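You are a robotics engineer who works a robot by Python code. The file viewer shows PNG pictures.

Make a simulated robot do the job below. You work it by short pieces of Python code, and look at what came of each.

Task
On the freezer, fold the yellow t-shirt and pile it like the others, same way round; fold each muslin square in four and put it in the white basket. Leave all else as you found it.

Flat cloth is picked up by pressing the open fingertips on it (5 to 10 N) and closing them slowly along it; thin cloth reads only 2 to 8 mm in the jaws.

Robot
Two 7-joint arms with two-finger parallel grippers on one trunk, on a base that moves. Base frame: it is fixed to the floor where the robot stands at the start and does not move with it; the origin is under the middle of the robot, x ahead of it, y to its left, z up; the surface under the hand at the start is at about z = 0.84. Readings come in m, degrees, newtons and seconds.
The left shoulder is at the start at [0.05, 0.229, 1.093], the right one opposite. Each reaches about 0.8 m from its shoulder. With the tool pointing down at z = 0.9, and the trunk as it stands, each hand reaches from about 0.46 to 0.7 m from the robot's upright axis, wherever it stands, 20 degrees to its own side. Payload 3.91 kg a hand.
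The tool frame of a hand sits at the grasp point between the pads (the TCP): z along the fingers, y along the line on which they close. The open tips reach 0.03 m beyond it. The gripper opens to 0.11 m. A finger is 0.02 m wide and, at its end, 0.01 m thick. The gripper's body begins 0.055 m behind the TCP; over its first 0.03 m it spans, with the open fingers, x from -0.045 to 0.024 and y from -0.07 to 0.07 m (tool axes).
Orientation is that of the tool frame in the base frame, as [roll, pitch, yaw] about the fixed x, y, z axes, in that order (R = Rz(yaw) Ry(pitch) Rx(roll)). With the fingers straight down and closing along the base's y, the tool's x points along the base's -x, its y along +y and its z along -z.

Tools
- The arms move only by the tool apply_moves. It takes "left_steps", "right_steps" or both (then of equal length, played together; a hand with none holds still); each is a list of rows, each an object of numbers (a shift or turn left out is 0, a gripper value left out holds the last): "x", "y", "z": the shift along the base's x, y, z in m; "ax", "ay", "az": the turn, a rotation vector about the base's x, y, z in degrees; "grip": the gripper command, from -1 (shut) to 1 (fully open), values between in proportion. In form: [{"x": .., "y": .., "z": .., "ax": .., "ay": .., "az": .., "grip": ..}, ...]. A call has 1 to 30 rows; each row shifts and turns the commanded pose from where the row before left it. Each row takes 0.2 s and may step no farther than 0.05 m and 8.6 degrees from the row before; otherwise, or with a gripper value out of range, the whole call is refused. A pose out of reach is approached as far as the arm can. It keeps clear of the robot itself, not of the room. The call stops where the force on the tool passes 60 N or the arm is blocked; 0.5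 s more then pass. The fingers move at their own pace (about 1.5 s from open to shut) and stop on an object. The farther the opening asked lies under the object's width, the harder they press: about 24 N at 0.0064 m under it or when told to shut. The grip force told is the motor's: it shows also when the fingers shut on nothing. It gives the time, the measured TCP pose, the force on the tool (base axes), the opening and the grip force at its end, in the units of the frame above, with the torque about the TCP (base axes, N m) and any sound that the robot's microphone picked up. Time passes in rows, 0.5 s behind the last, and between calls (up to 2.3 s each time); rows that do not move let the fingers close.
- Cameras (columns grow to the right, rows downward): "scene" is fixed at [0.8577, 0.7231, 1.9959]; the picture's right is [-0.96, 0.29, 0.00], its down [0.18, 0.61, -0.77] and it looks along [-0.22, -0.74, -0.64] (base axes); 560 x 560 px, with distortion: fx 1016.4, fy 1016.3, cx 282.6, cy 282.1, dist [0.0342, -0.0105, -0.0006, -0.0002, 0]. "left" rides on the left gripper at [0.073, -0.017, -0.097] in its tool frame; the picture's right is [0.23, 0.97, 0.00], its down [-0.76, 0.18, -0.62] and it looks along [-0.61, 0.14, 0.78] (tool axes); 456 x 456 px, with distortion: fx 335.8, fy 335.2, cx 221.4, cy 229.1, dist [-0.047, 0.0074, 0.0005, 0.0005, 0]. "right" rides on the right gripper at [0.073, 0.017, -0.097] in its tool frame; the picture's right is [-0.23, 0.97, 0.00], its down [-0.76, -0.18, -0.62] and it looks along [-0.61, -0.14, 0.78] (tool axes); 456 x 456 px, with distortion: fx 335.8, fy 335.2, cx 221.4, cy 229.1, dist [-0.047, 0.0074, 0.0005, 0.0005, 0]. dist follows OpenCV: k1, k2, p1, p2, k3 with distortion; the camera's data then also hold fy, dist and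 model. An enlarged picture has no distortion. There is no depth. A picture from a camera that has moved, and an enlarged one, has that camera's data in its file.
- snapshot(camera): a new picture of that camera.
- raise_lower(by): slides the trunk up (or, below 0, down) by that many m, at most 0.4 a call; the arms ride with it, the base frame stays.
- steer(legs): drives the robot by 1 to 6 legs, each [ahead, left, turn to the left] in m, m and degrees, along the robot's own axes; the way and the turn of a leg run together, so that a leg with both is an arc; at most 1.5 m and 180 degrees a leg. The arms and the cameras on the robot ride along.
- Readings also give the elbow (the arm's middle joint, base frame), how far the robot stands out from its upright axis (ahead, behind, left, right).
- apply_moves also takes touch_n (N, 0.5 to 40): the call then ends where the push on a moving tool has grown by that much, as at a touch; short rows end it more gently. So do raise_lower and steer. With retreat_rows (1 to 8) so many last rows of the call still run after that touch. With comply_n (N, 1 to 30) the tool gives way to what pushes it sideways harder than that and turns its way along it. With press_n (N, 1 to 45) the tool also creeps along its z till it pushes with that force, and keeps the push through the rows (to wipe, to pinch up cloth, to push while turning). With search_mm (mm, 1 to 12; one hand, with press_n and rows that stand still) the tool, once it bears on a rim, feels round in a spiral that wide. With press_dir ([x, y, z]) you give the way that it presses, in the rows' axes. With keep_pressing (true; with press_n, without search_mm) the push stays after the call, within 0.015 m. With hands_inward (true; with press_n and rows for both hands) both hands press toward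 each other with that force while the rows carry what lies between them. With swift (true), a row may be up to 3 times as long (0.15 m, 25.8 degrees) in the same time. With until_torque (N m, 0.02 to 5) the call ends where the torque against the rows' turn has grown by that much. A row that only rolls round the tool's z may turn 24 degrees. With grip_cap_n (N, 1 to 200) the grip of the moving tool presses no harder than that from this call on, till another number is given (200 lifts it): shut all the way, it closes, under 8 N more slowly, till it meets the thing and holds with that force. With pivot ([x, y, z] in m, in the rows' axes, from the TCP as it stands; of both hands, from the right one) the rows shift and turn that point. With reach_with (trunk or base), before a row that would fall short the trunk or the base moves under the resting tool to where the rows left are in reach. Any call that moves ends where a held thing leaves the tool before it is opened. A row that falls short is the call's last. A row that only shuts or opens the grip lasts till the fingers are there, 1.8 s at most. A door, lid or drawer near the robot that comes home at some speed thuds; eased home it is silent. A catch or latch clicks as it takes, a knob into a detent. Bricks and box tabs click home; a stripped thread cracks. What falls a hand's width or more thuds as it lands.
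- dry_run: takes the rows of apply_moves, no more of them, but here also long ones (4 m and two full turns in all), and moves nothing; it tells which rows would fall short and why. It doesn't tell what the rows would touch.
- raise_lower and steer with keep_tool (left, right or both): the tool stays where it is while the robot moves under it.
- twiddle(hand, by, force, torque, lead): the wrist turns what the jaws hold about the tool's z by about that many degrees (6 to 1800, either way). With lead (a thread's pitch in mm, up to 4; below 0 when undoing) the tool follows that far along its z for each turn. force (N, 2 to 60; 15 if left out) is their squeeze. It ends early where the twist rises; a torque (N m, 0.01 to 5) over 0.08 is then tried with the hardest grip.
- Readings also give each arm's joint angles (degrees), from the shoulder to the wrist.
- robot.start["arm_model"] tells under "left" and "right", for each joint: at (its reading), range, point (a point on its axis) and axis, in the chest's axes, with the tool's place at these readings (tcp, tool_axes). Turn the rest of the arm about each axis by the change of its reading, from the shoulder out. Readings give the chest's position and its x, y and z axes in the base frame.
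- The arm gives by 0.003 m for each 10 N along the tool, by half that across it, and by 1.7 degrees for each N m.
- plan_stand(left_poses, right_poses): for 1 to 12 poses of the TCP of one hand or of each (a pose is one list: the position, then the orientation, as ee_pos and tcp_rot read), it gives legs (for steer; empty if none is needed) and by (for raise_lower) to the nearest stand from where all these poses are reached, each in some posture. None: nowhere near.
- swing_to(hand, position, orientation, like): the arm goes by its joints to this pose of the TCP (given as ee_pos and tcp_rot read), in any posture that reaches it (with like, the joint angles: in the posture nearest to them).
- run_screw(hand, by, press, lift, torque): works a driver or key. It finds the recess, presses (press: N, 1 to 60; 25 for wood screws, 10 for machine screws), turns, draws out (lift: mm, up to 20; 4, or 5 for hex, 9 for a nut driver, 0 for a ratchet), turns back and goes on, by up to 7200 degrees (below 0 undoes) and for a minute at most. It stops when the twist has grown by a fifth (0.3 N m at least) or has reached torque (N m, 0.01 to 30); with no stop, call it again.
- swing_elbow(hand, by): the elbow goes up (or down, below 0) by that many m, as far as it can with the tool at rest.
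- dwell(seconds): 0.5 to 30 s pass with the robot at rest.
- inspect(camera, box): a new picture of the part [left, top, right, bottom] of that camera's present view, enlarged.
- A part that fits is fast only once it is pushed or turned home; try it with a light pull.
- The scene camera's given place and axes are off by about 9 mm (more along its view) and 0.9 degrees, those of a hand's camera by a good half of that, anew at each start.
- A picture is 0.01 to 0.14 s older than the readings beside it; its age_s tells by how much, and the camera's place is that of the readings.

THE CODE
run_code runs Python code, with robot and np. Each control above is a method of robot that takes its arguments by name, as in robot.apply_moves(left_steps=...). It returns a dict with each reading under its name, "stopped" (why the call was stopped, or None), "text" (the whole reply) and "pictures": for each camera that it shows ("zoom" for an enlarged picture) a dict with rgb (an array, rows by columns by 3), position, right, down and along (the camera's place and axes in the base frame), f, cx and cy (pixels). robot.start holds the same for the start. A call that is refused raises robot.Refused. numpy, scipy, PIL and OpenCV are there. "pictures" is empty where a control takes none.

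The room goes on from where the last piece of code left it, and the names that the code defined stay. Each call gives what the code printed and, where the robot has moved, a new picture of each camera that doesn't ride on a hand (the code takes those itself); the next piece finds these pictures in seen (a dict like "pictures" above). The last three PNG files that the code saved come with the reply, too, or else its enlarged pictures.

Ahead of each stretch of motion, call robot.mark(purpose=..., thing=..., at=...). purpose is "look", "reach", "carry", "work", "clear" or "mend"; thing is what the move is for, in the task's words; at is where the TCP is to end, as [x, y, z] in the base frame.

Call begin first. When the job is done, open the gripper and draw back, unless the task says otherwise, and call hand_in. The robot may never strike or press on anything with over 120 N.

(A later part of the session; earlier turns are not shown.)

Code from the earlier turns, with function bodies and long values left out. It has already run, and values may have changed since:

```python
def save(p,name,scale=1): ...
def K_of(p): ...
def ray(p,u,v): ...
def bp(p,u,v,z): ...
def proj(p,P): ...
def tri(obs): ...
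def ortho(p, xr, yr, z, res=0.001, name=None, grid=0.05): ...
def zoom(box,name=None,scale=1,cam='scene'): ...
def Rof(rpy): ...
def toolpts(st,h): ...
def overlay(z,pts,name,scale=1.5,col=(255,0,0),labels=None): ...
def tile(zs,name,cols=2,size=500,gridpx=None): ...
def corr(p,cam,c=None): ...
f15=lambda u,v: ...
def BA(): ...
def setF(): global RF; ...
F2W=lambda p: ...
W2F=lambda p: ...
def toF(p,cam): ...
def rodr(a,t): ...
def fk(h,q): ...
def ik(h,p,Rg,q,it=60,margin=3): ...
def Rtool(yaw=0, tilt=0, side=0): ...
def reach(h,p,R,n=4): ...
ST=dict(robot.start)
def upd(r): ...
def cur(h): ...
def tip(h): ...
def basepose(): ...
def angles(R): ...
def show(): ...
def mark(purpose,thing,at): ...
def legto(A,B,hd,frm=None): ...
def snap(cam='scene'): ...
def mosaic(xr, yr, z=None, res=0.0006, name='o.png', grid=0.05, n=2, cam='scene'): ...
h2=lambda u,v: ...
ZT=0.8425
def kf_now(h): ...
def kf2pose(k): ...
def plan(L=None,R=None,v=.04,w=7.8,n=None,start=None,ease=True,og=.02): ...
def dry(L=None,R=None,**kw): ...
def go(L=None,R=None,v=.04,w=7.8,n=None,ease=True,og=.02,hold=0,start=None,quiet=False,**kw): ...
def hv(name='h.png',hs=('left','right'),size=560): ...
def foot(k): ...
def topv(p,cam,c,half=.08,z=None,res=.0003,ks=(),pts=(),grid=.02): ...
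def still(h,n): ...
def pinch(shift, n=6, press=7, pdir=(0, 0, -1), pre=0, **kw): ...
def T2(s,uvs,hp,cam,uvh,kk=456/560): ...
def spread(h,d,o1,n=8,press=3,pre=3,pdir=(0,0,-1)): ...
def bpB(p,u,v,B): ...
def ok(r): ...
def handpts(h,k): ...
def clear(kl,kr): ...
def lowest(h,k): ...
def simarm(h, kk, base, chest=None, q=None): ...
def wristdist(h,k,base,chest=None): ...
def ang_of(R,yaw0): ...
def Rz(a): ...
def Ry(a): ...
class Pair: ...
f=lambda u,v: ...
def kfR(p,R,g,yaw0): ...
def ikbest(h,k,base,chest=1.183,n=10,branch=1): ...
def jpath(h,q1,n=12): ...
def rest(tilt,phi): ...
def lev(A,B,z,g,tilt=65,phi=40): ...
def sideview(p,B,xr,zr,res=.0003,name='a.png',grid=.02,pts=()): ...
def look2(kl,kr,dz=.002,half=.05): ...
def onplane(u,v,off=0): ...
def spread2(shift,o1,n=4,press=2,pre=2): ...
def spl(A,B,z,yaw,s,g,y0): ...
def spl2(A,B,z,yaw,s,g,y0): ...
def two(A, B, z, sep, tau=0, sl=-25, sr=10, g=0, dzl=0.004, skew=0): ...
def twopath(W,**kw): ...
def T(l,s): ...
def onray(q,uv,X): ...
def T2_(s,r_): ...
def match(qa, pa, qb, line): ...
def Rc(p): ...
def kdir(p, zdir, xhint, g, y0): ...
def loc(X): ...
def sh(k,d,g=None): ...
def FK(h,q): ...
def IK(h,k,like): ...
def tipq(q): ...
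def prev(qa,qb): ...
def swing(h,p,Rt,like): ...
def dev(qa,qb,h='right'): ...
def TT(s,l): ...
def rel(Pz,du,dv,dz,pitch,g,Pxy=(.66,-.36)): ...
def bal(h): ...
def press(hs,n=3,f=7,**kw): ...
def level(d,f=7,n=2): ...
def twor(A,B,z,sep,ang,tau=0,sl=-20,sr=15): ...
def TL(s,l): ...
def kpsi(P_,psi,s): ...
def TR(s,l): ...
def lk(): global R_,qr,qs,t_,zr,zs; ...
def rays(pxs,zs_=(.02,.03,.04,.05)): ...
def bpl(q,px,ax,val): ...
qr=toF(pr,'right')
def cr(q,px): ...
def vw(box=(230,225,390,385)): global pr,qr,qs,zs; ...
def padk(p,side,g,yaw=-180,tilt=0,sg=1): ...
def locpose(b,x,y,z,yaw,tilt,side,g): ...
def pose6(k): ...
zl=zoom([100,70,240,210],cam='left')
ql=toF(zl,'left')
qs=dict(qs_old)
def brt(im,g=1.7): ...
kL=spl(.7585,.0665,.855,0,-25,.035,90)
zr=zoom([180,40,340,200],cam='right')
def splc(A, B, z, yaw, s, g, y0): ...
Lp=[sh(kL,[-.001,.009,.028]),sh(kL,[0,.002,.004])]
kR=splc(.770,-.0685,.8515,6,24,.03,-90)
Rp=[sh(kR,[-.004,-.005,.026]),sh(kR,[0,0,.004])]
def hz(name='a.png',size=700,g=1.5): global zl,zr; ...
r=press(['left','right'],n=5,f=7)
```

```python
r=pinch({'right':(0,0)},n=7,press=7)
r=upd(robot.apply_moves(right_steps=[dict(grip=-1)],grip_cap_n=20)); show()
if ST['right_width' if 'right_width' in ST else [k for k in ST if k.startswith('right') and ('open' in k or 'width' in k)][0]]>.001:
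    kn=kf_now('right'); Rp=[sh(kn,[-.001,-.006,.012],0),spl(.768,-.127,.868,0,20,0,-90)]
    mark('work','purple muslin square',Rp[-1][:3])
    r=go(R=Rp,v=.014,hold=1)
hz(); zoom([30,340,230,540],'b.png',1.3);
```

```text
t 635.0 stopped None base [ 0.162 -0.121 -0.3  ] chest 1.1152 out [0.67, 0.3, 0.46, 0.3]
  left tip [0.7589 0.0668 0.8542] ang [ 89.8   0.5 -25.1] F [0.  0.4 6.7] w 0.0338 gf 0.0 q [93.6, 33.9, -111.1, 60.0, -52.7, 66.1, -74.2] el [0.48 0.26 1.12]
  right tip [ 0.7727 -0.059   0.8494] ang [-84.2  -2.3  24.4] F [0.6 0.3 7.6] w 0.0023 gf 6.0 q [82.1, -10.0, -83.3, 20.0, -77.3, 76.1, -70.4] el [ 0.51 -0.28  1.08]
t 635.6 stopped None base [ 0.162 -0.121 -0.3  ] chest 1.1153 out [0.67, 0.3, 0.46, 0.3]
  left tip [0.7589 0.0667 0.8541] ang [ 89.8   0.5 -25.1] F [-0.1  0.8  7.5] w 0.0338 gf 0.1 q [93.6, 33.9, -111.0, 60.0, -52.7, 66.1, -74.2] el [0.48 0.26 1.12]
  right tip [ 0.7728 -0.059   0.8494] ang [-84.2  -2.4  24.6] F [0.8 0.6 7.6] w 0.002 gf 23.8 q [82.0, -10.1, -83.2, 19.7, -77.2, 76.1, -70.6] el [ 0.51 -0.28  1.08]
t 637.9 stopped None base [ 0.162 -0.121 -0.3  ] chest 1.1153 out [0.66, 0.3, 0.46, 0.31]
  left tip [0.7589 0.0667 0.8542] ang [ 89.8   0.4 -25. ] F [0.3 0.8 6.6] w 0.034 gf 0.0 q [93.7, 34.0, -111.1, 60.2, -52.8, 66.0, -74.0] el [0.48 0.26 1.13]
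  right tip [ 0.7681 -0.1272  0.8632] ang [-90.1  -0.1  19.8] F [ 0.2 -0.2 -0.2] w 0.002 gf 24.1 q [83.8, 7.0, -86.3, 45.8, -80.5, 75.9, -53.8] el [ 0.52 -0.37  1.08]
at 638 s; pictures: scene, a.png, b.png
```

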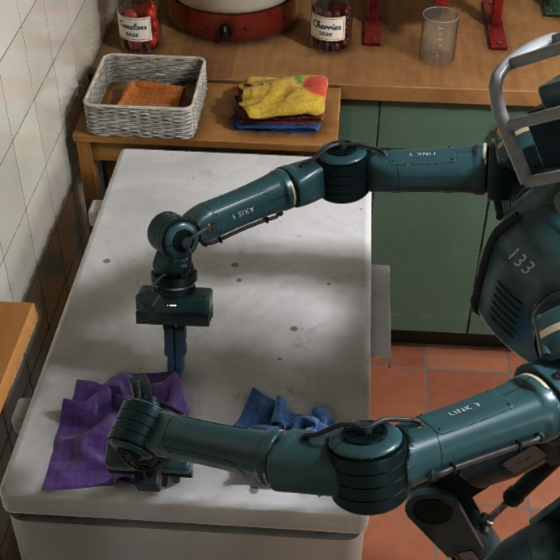

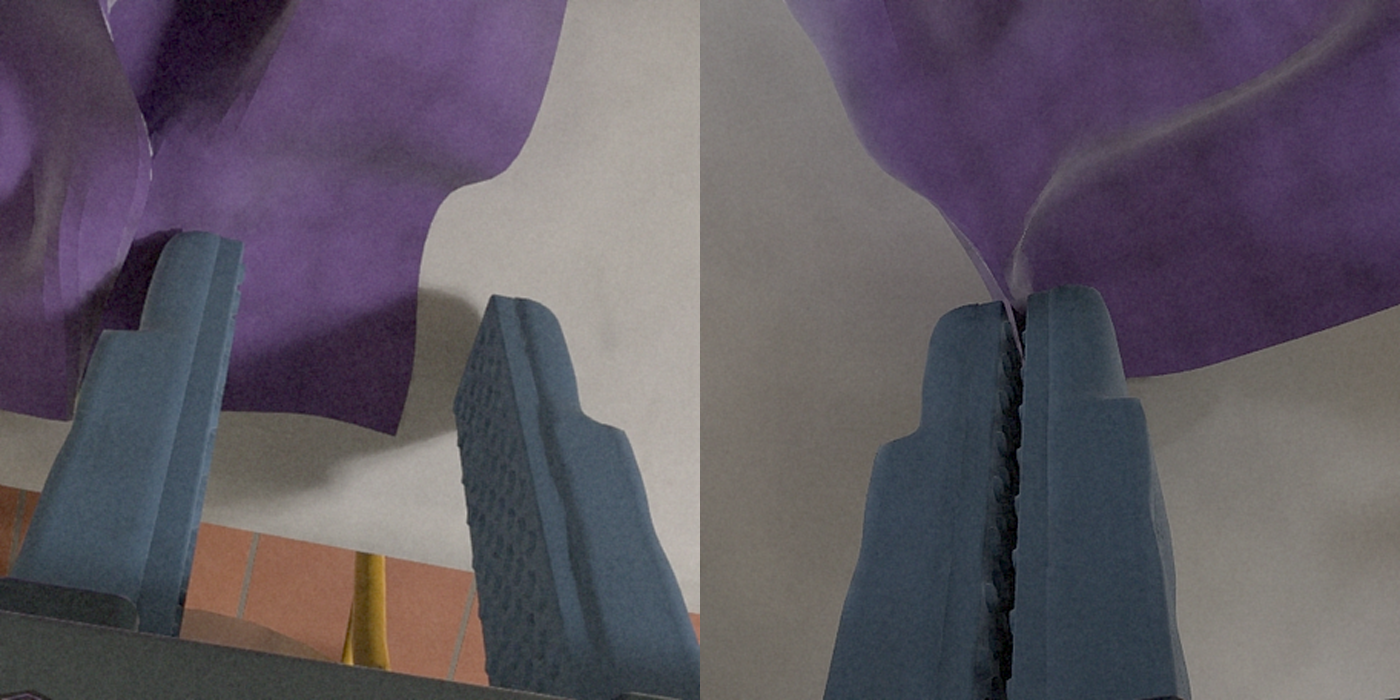

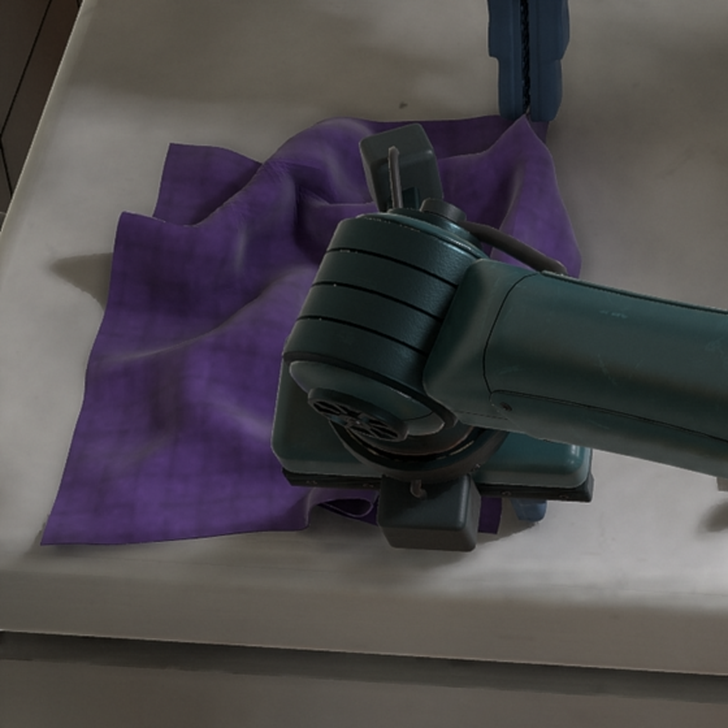

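```python
o=level({'left':-.8},n=2)
if o[0][0]<-.012: o=level({'left':-.5},n=2)
show()
```

```text
left Fz 6.9 centre of pressure along tool y -0.0087 finger at 0.0225 y [-1.    0.   -0.01]
t 638.8 stopped None base [ 0.162 -0.121 -0.3  ] chest 1.1153 out [0.66, 0.3, 0.46, 0.31]
  left tip [0.759  0.0666 0.854 ] ang [ 89.6   0.7 -25.1] F [-0.3  1.2  6.9] w 0.0338 gf 0.1 q [93.7, 34.2, -111.0, 60.7, -53.0, 65.5, -74.0] el [0.48 0.26 1.13]
  right tip [ 0.7679 -0.127   0.8631] ang [-90.1  -0.1  19.8] F [ 0.2 -0.5 -0.3] w 0.002 gf 24.1 q [83.8, 7.0, -86.3, 45.9, -80.5, 75.9, -53.8] el [ 0.52 -0.37  1.08]
at 639 s; pictures: scene
```

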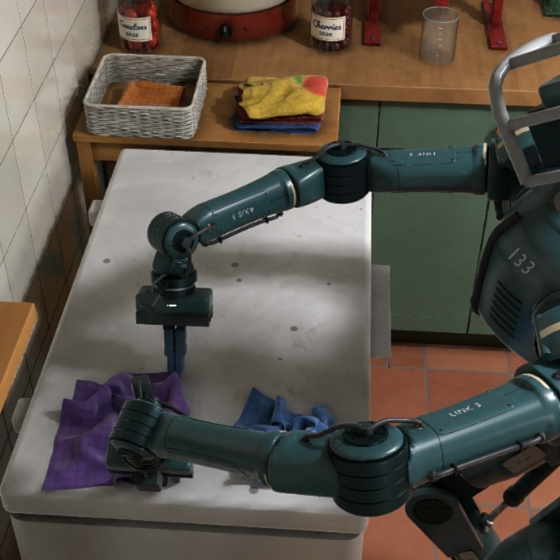

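```python
mark('reach','purple muslin square',tip('left')+[.008,0,0])
r=pinch({'left':(.008,0)},n=7,press=7)
r=upd(robot.apply_moves(left_steps=[dict(grip=-1)],grip_cap_n=20)); show(); hz()
```

```text
t 640.7 stopped None base [ 0.162 -0.121 -0.3  ] chest 1.1153 out [0.66, 0.3, 0.45, 0.31]
  left tip [0.766  0.066  0.8544] ang [ 90.    0.6 -25. ] F [-0.9 -0.2  7. ] w 0.0025 gf 3.8 q [93.1, 32.6, -110.6, 57.5, -52.6, 66.8, -74.9] el [0.49 0.26 1.12]
  right tip [ 0.768  -0.1271  0.8632] ang [-90.1  -0.1  19.8] F [ 0.1 -0.4 -0.3] w 0.002 gf 23.9 q [83.8, 7.0, -86.3, 45.9, -80.5, 75.9, -53.8] el [ 0.52 -0.37  1.08]
t 641.3 stopped None base [ 0.162 -0.121 -0.3  ] chest 1.1153 out [0.66, 0.3, 0.45, 0.31]
  left tip [0.7664 0.0662 0.8545] ang [ 89.9   0.7 -25.2] F [-0.9  0.1  6.9] w 0.002 gf 24.3 q [93.0, 32.6, -110.4, 57.2, -52.4, 66.8, -75.2] el [0.49 0.26 1.12]
  right tip [ 0.768  -0.1271  0.8632] ang [-90.1  -0.1  19.8] F [ 0.2 -0.3 -0.3] w 0.002 gf 24.1 q [83.8, 7.0, -86.3, 45.9, -80.5, 75.9, -53.8] el [ 0.52 -0.37  1.08]
at 641 s; pictures: scene, a.png
```

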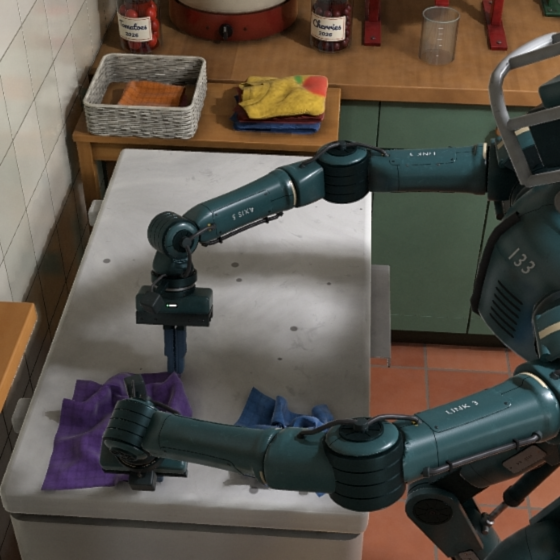

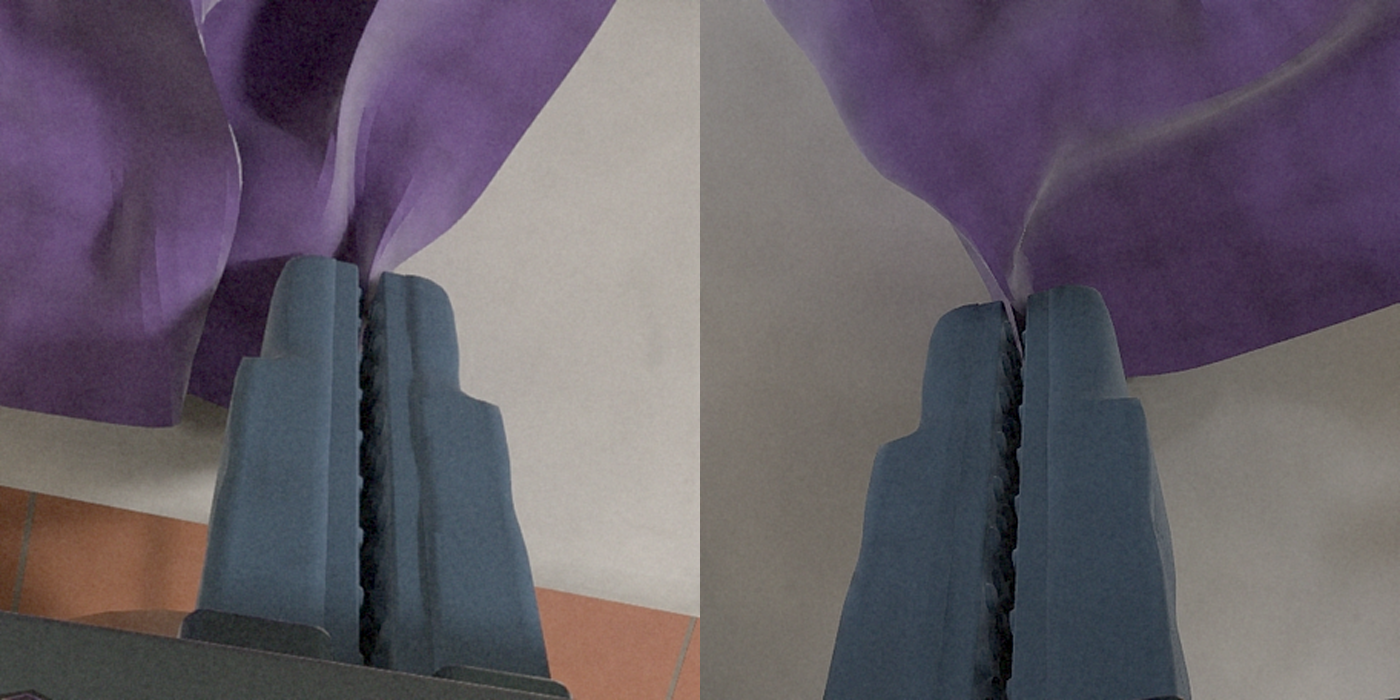

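```python
sp=.203
mark('work','purple muslin square',[.62,-.377,ZT+.28])
r=upd(robot.raise_lower(by=.07)); show()
W=[(.765,-.085,.15,.199,6),(.735,-.19,.235,.202,10),(.65,-.265,.275,sp,6)]
Lp,Rp=twopath(W,sl=-25,sr=18)
r=dry(Lp,Rp,v=.03)
if 'every row' in r['text']:
    r=go(Lp,Rp,v=.03,hold=3)
    zs=zoom([170,170,370,370]); pl,pr=snap('left'),snap('right'); tile([zs,brt(pl['rgb'],1.4),brt(pr['rgb'],1.4)],'a.png',cols=3,size=640)
```

```text
t 642.7 stopped None base [ 0.162 -0.121 -0.3  ] chest 1.1848 out [0.66, 0.3, 0.45, 0.31]
  left tip [0.7661 0.0665 0.9188] ang [ 90.    0.6 -25. ] F [0.5 0.1 0. ] w 0.002 gf 24.5 q [92.7, 32.6, -110.6, 57.4, -52.7, 66.4, -75.1] el [0.49 0.26 1.19]
  right tip [ 0.7684 -0.1269  0.9318] ang [-90.1  -0.2  19.7] F [ 0.4 -0.3 -0.3] w 0.002 gf 23.6 q [83.7, 7.0, -86.2, 45.9, -80.7, 75.9, -53.8] el [ 0.52 -0.37  1.15]
N 13 every row is in reach
t 646.1 stopped None base [ 0.162 -0.121 -0.3  ] chest 1.185 out [0.54, 0.3, 0.38, 0.54]
  left tip [ 0.6503 -0.1632  1.129 ] ang [ 87.4   5.4 -25.1] F [0.7 0.2 0.2] w 0.002 gf 23.6 q [120.3, 19.3, -105.7, 86.6, -54.4, 62.7, -30.1] el [0.48 0.19 1.33]
  right tip [ 0.6499 -0.3666  1.1235] ang [-88.1   5.7  17.9] F [ 0.  -0.4 -0.3] w 0.002 gf 23.5 q [101.3, 55.6, -78.8, 93.4, -72.0, 93.9, -49.3] el [ 0.4  -0.6   1.23]
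at 646 s; pictures: scene, a.png
```

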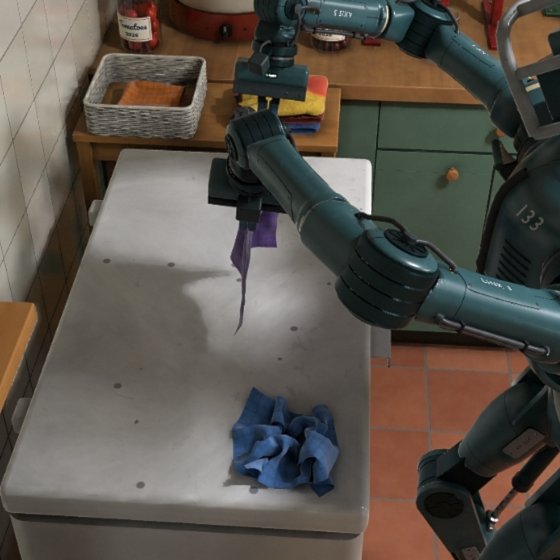

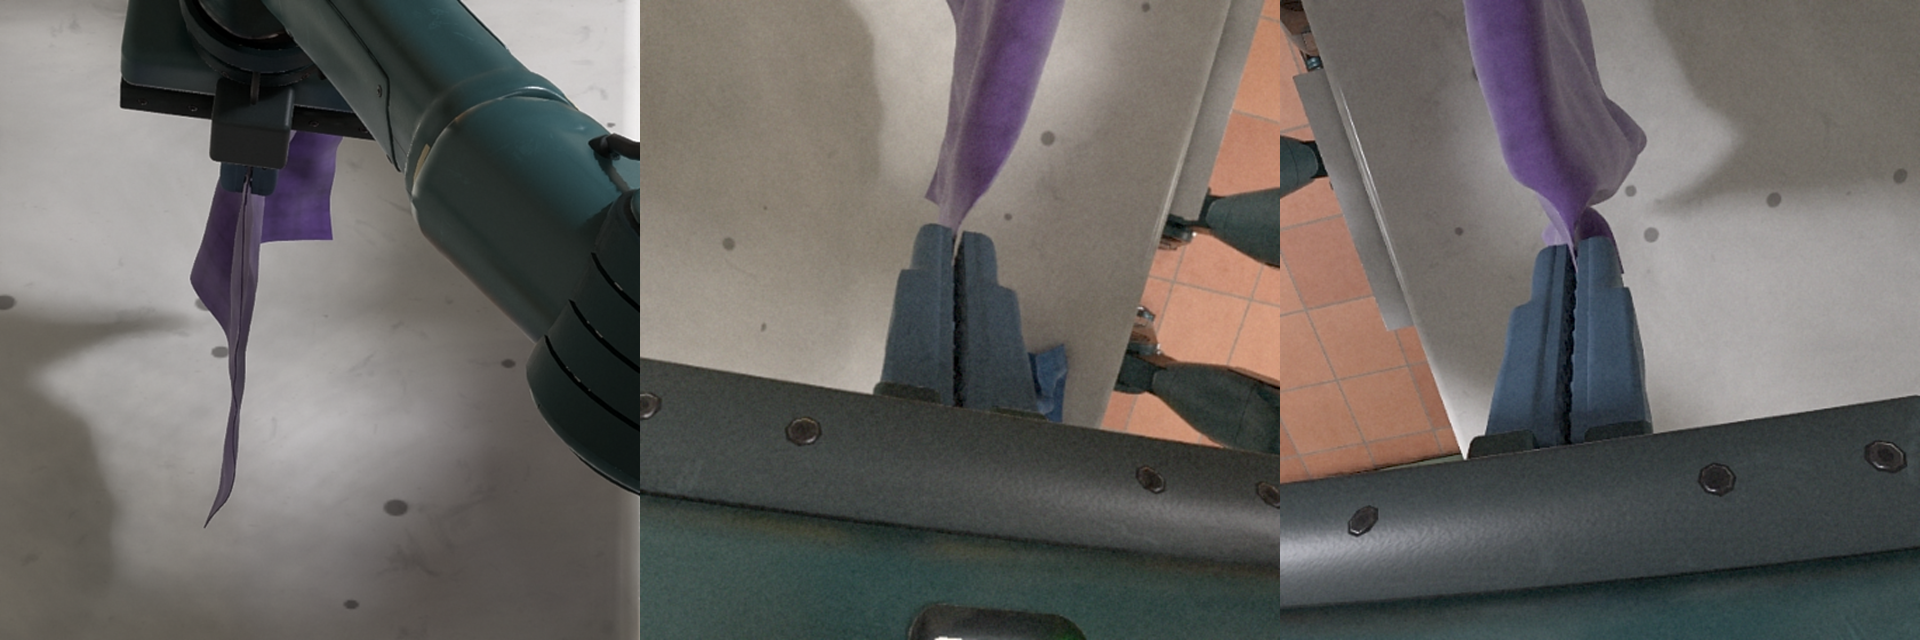

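```python
sp=.208; SR=4
Lp,Rp=twopath([(.60,-.27,.275,sp,3)],sl=-25,sr=SR)
r=go(Lp,Rp,v=.012,w=3,hold=5)
def hg(box=(190,170,390,370)):
    global zs,qs,pl,pr,ql,qr
    zs=zoom(box); qs=toF(zs,'scene'); pl,pr=snap('left'),snap('right'); ql=toF(pl,'left'); qr=toF(pr,'right'); tile([zs,brt(pl['rgb'],1.4),brt(pr['rgb'],1.4)],'a.png',cols=3,size=640)
hg()
```

```text
t 651.1 stopped None base [ 0.162 -0.121 -0.3  ] chest 1.1853 out [0.49, 0.3, 0.39, 0.54]
  left tip [ 0.6004 -0.1664  1.1284] ang [ 88.5   2.9 -24.7] F [ 0.4 -0.1  0. ] w 0.002 gf 23.8 q [123.4, 21.4, -105.7, 95.9, -52.8, 61.0, -23.8] el [0.47 0.2  1.34]
  right tip [ 0.5994 -0.3746  1.1208] ang [-89.7   2.8   3.9] F [-0.1 -0.1 -0.5] w 0.002 gf 23.7 q [105.5, 55.5, -81.2, 103.9, -75.4, 103.7, -39.1] el [ 0.4  -0.6   1.24]
at 651 s; pictures: scene, a.png
```

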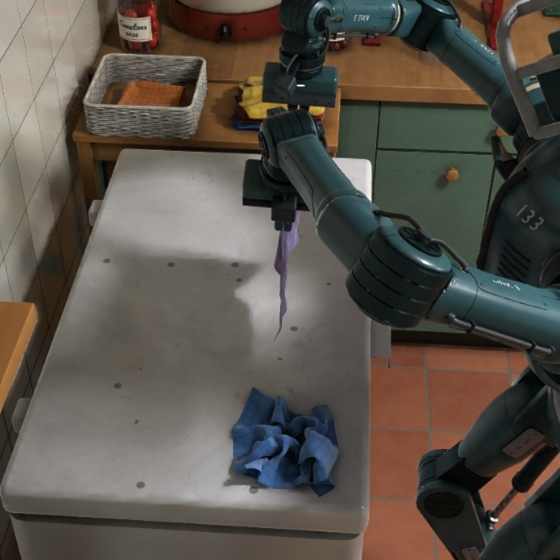

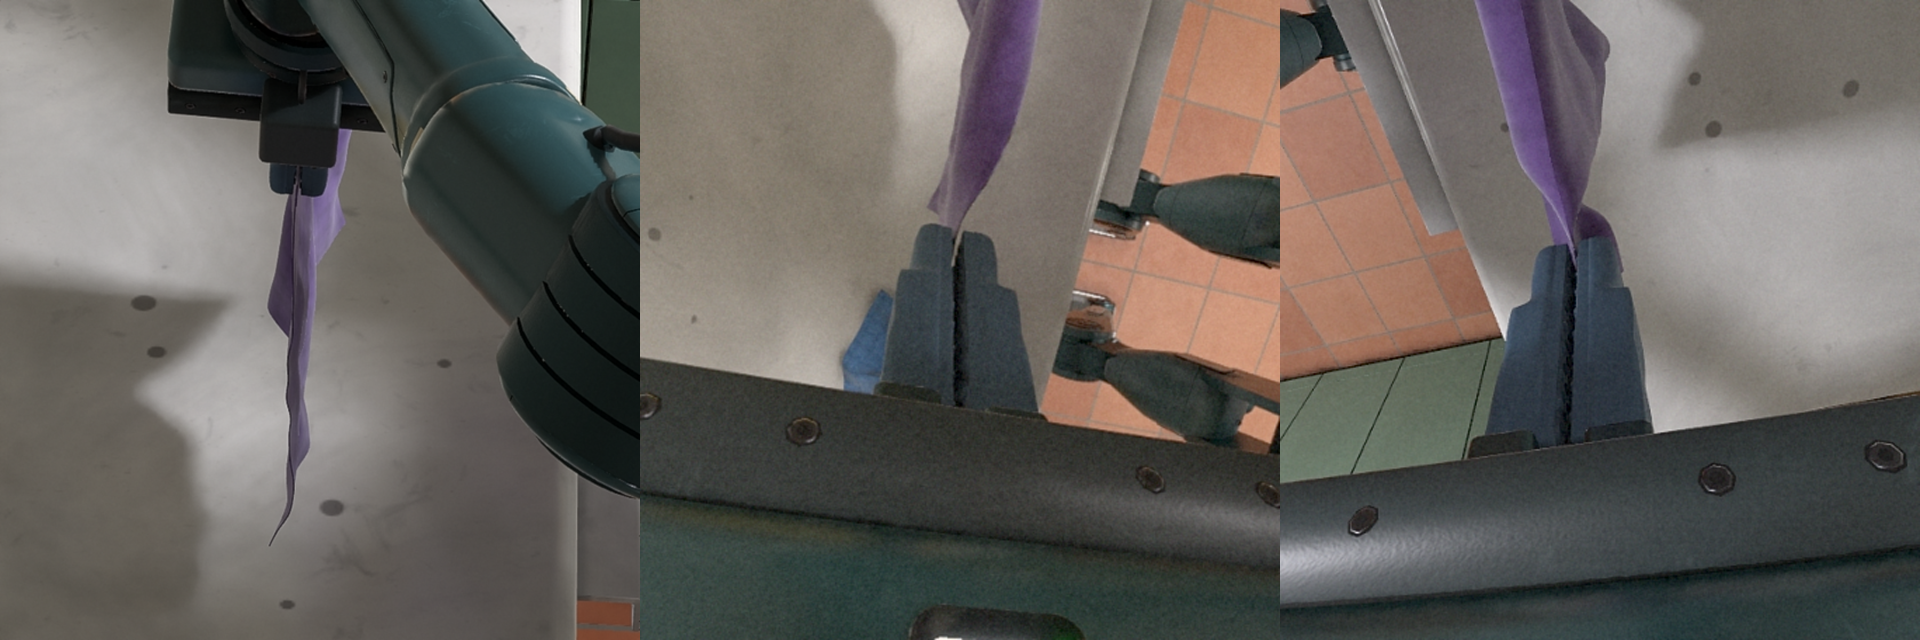

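```python
for B in (-.148,-.155,-.162): print(np.round(bpl(qs,(269*560/640,545*560/640),1,B)-[0,0,ZT],3))
Lh=.222; Bc=-.275
W=[(.52,Bc,Lh+.04,sp,-1),(.45,Bc,Lh+.03,sp,-7),(.422,Bc,Lh+.007,sp,-11),(.426,Bc,Lh-.022,sp,-10)]
Lp,Rp=twopath(W,sl=-25,sr=SR)
r=dry(Lp,Rp,v=.028)
if 'every row' in r['text']:
    mark('work','purple muslin square',Rp[-1][:3])
    r=go(Lp,Rp,v=.028,hold=2)
    hg((280,180,460,360))
```

```text
[ 0.616 -0.148  0.074]
[ 0.616 -0.155  0.068]
[ 0.617 -0.162  0.061]
N 9 every row is in reach
t 653.5 stopped None base [ 0.162 -0.121 -0.3  ] chest 1.1848 out [0.36, 0.3, 0.4, 0.58]
  left tip [ 0.425  -0.1708  1.053 ] ang [ 94.2  -9.2 -25.7] F [ 0.4 -0.1  0.2] w 0.002 gf 23.9 q [125.6, 22.5, -109.4, 126.2, -53.2, 43.0, -1.1] el [0.46 0.21 1.35]
  right tip [ 0.4259 -0.3785  1.0458] ang [-90.6 -10.    4.2] F [ 0.2  0.1 -0.5] w 0.002 gf 23.6 q [101.1, 74.8, -83.6, 136.0, -64.5, 100.4, -25.6] el [ 0.31 -0.65  1.21]
at 654 s; pictures: scene, a.png
```

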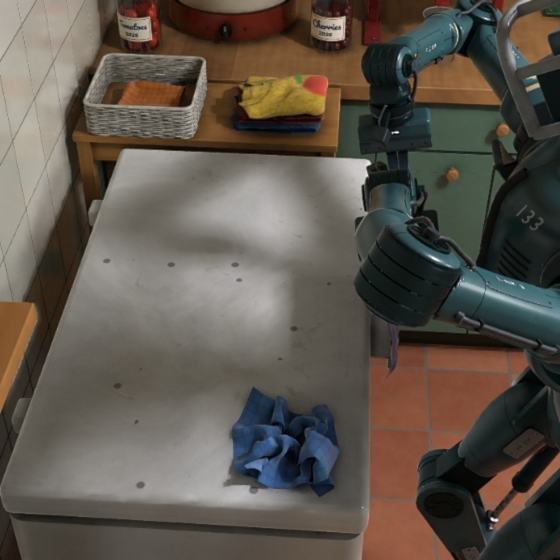

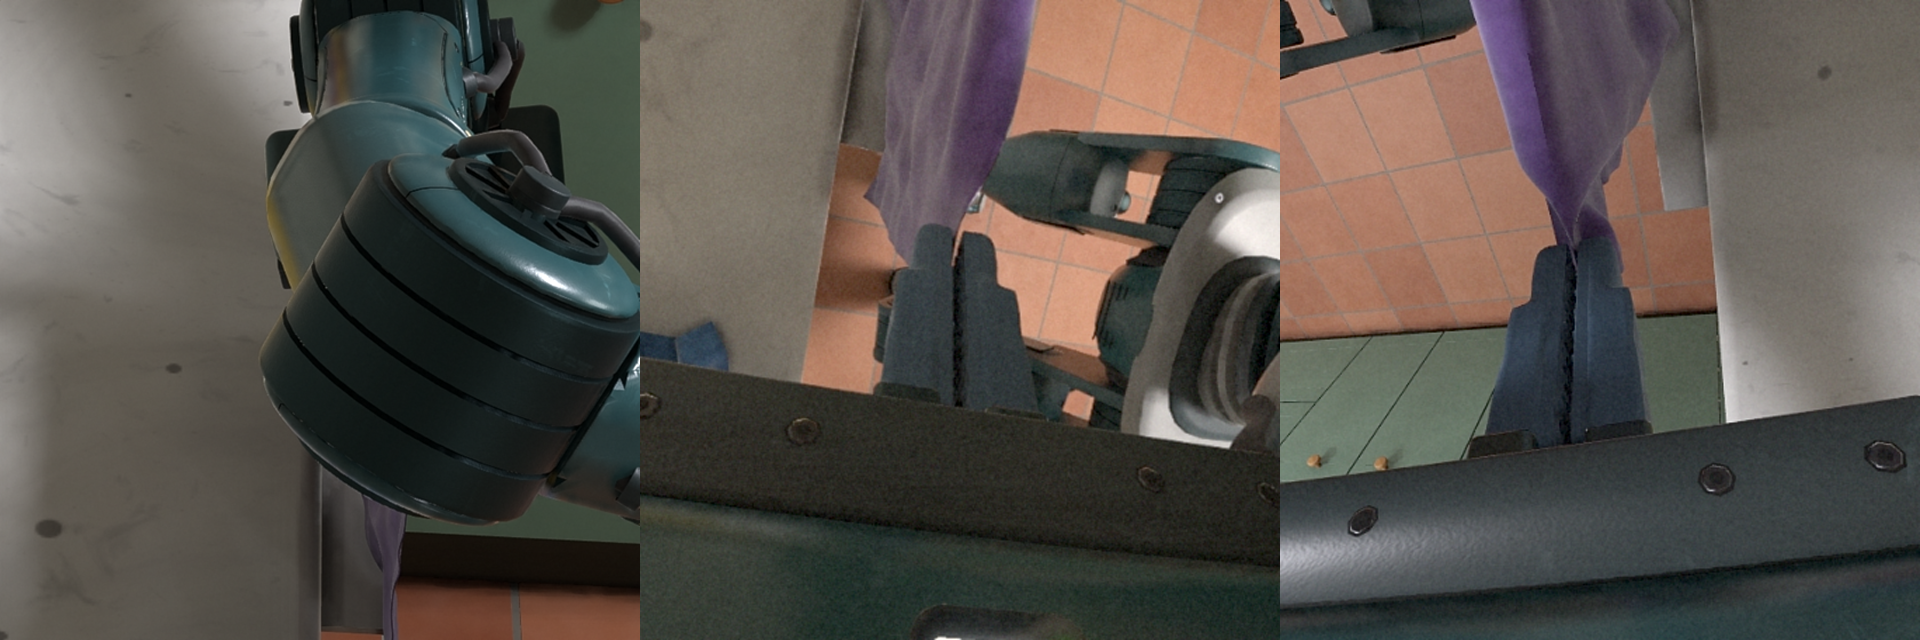

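```python
Lh=.210
W=[(.436,Bc,Lh-.025,sp,-9),(.474,Bc,Lh-.037,sp,-4),(.53,Bc,Lh-.054,sp,3),(.605,Bc,Lh-.086,sp,10),(.695,Bc,.09,sp,14)]
Lp,Rp=twopath(W,sl=-25,sr=SR)
r=dry(Lp,Rp,v=.024)
if 'every row' in r['text']:
    mark('work','purple muslin square',Rp[-1][:3])
    r=go(Lp,Rp,v=.024,hold=1)
    hg((200,220,380,400)); q,im=mosaic((.46,.72),(-.45,-.12),res=.0005,name='o.png',grid=.02)
```

```text
N 13 every row is in reach
t 658.7 stopped None base [ 0.162 -0.121 -0.3  ] chest 1.1865 out [0.57, 0.3, 0.36, 0.53]
  left tip [ 0.6954 -0.1706  0.9433] ang [ 84.5  12.6 -25.3] F [0.8 0.3 0. ] w 0.002 gf 24.0 q [106.2, 13.4, -121.8, 86.5, -72.3, 36.2, -27.1] el [0.51 0.16 1.26]
  right tip [ 0.6958 -0.3789  0.9356] ang [-89.2  14.3   4.1] F [-0.2 -0.1 -0.2] w 0.002 gf 24.0 q [86.2, 53.1, -91.7, 97.7, -100.3, 72.6, -44.5] el [ 0.41 -0.59  1.17]
at 659 s; pictures: scene, a.png, o.png
```

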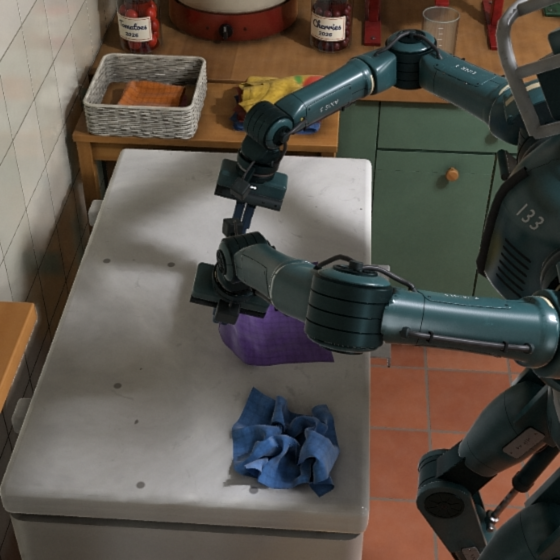

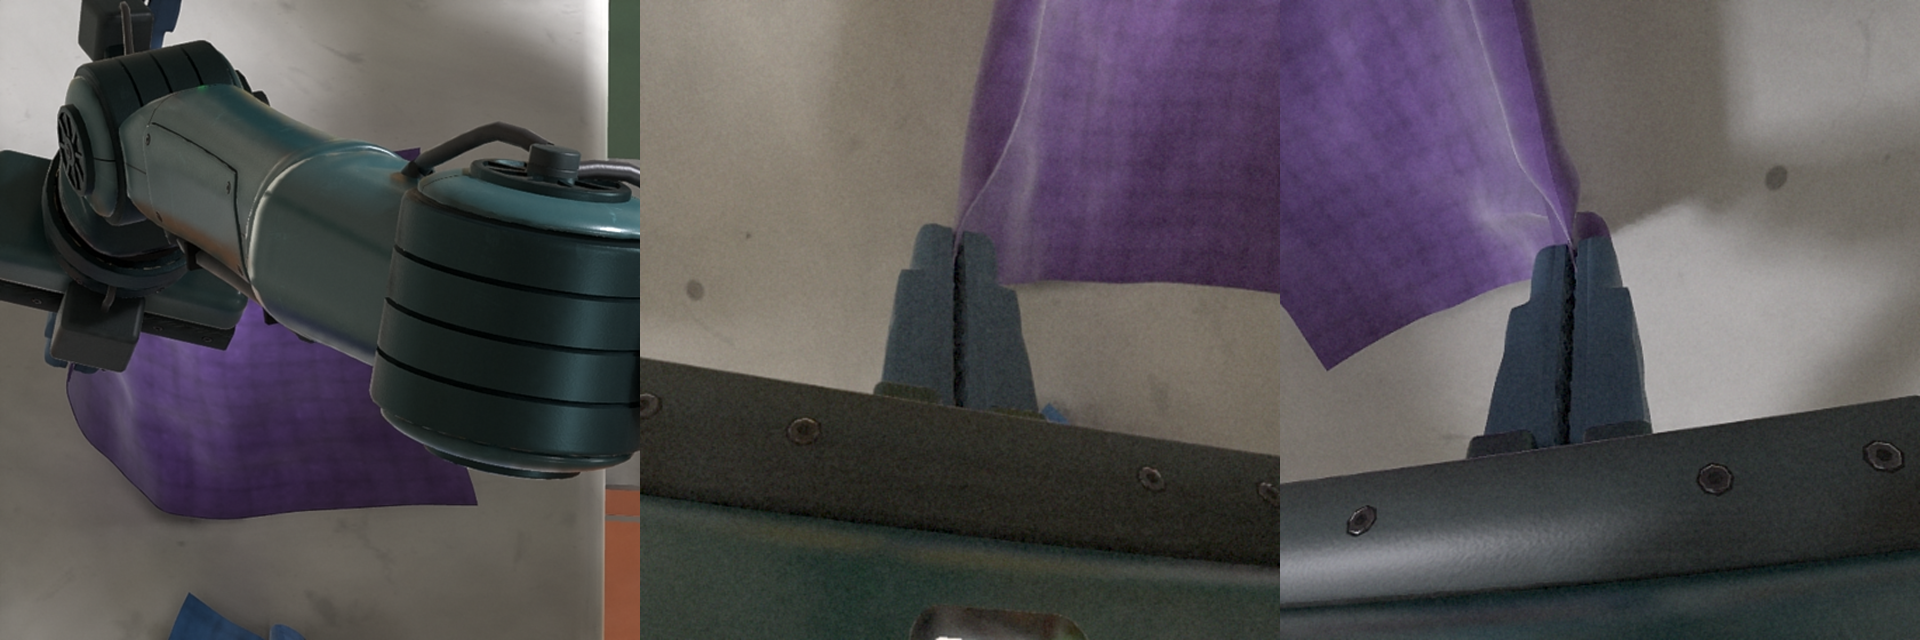

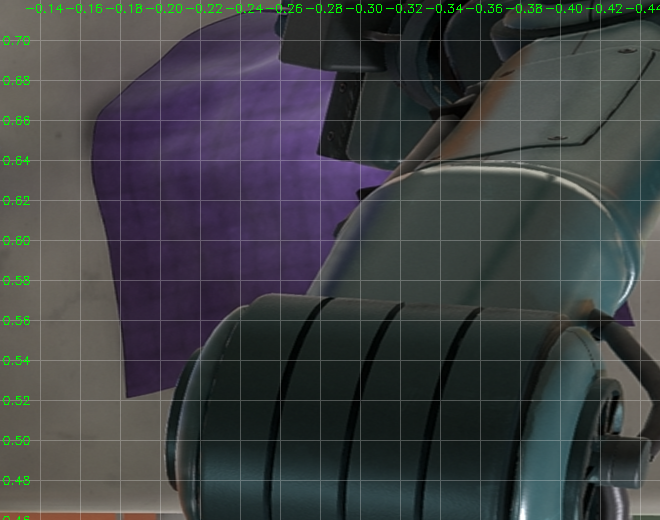

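```python
H0=np.array([.539,-.310]); ANG=8.; u_=np.array([np.cos(np.radians(ANG)),np.sin(np.radians(ANG))]); n_=np.array([-u_[1],u_[0]])
def fk(s,lat,z,sep,ang,tau,sr=10):
    c=H0+u_*s+n_*lat; return twor(c[0],c[1],z,sep,ang,tau,sl=-25,sr=sr)
X=[fk(.122,.008,.084,sp,5,14,7),fk(.082,.005,.063,sp,8,14,10),fk(.052,.004,.038,sp,8,13,12)]
kl,kr=fk(.026,.004,.008,.21,8,12,12)
Lp=[x[0] for x in X]; Rp=[x[1] for x in X]
r=dry(Lp+[kl],Rp+[kr],v=.018)
if 'every row' in r['text']:
    mark('work','purple muslin square',kr[:3])
    r=go(Lp,Rp,v=.018,hold=1)
    pl,pr=look2(kl,kr,half=.06)
```

```text
N 11 every row is in reach
t 661.2 stopped None base [ 0.162 -0.121 -0.3  ] chest 1.1856 out [0.48, 0.3, 0.32, 0.58]
  left tip [ 0.5756 -0.1966  0.8919] ang [ 91.8  15.3 -24. ] F [0.6 0.2 0.1] w 0.002 gf 23.8 q [106.9, 8.0, -126.5, 109.6, -114.7, 34.1, 32.5] el [0.52 0.13 1.26]
  right tip [ 0.6046 -0.4024  0.8853] ang [-79.2  10.7  14. ] F [ 0.1 -0.5 -0.4] w 0.002 gf 24.1 q [77.5, 70.0, -92.3, 111.5, -95.9, 61.3, -58.4] el [ 0.33 -0.64  1.16]
at 661 s; pictures: scene, h.png, a.png
```

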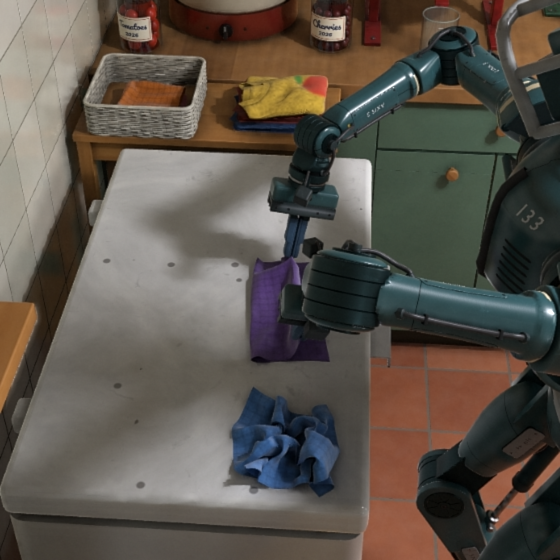

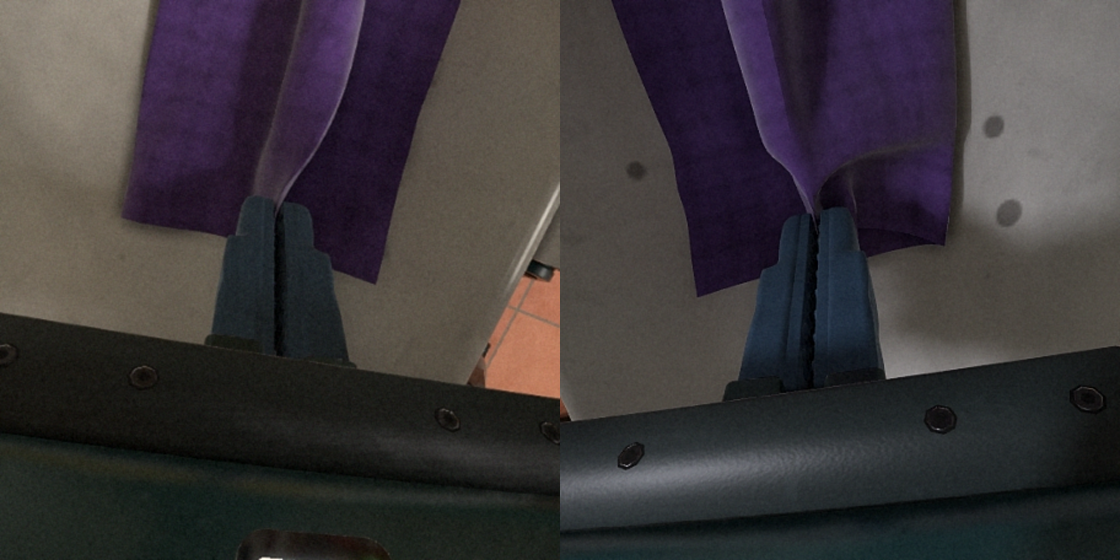

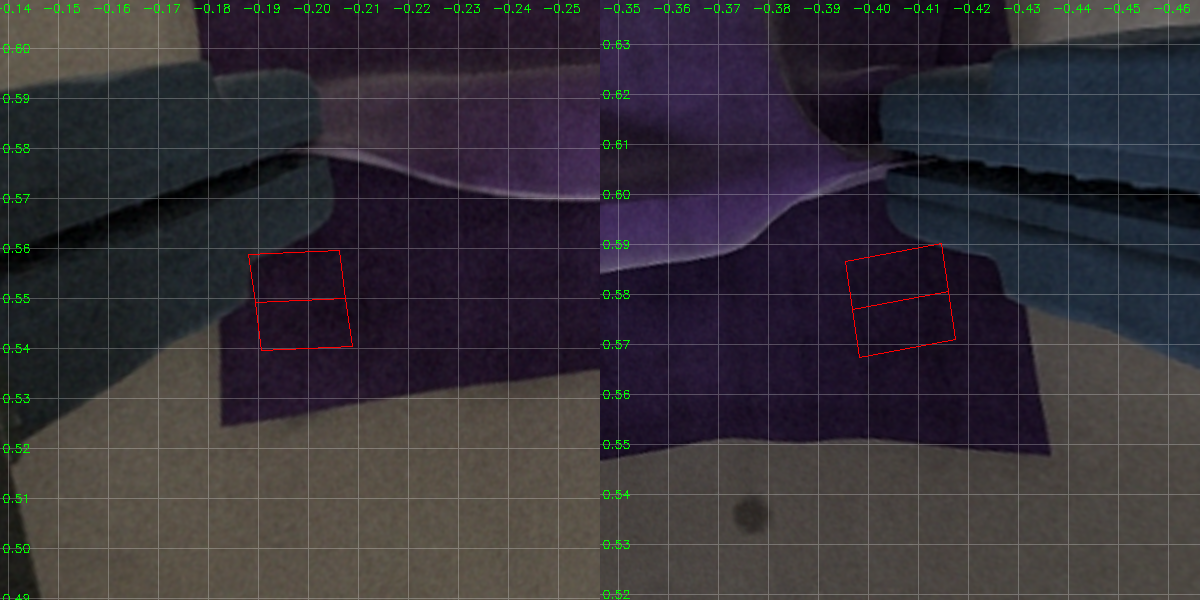

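```python
X=[fk(.032,.004,.026,.209,8,12,12),fk(.027,.004,.008,.209,8,11,12)]
Lp=[x[0] for x in X]; Rp=[x[1] for x in X]
r=go(Lp,Rp,v=.011,hold=1)
pl,pr=look2(Lp[-1],Rp[-1],half=.06)
```

```text
t 662.7 stopped None base [ 0.162 -0.121 -0.3  ] chest 1.1852 out [0.46, 0.3, 0.32, 0.58]
  left tip [ 0.551  -0.1987  0.8612] ang [ 92.6  13.2 -24. ] F [0.4 0.  0.2] w 0.002 gf 23.7 q [102.4, 7.0, -127.4, 110.4, -120.7, 34.7, 37.9] el [0.52 0.13 1.24]
  right tip [ 0.5787 -0.405   0.8552] ang [-79.7   9.   13.5] F [ 0.2 -0.2 -0.1] w 0.002 gf 23.8 q [75.8, 71.6, -96.4, 113.8, -98.6, 57.9, -57.0] el [ 0.32 -0.64  1.15]
at 663 s; pictures: scene, h.png, a.png
```

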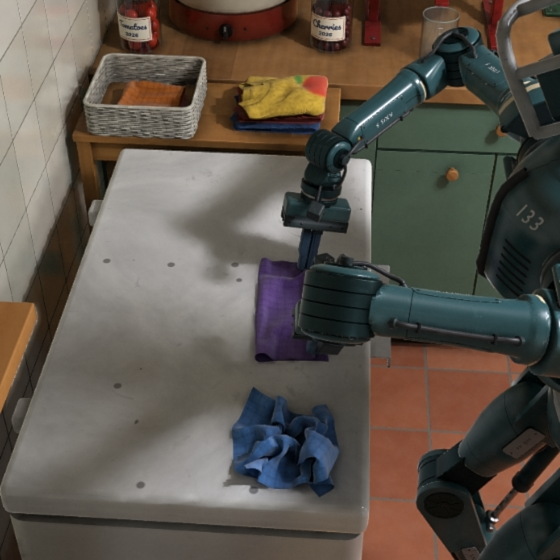

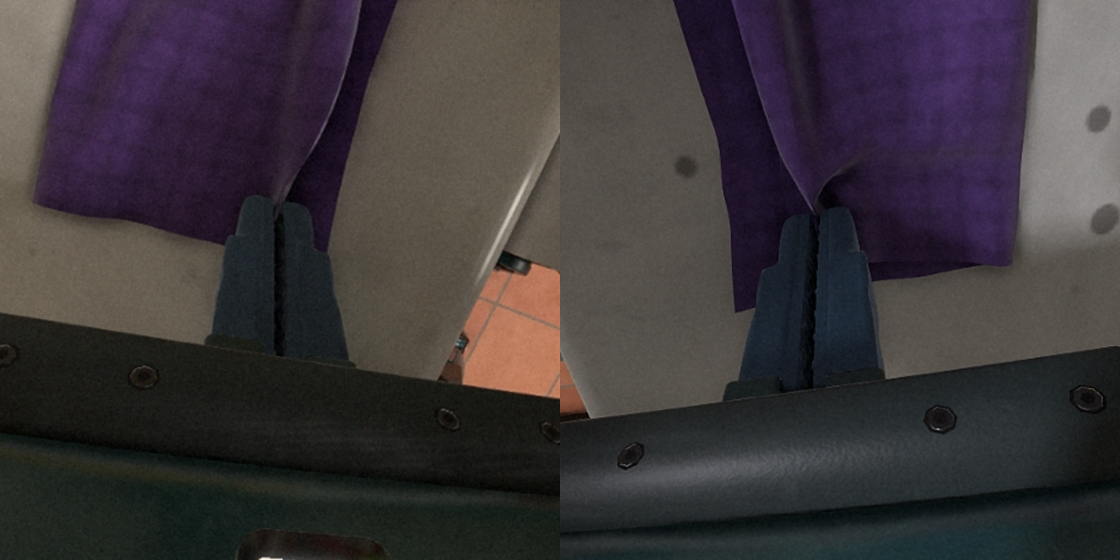

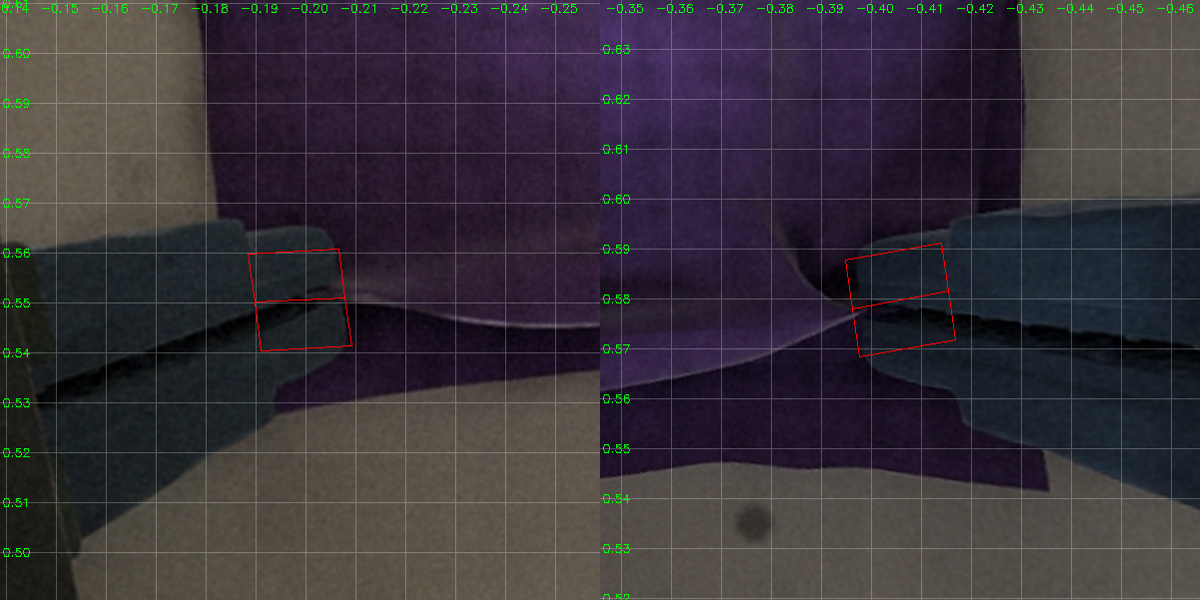

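```python
zl=zoom([180,0,360,180],cam='left'); zr=zoom([90,10,270,190],cam='right'); print(toF(zl,'left')['position'],toF(zr,'right')['position'])
tile([brt(zl['rgb'],2),brt(zr['rgb'],2)],'a.png',size=800)
```

```text
[ 0.54271671 -0.21242336  1.01225308] [ 0.56651665 -0.35668967  0.99675449]
at 663 s; pictures: a.png
```

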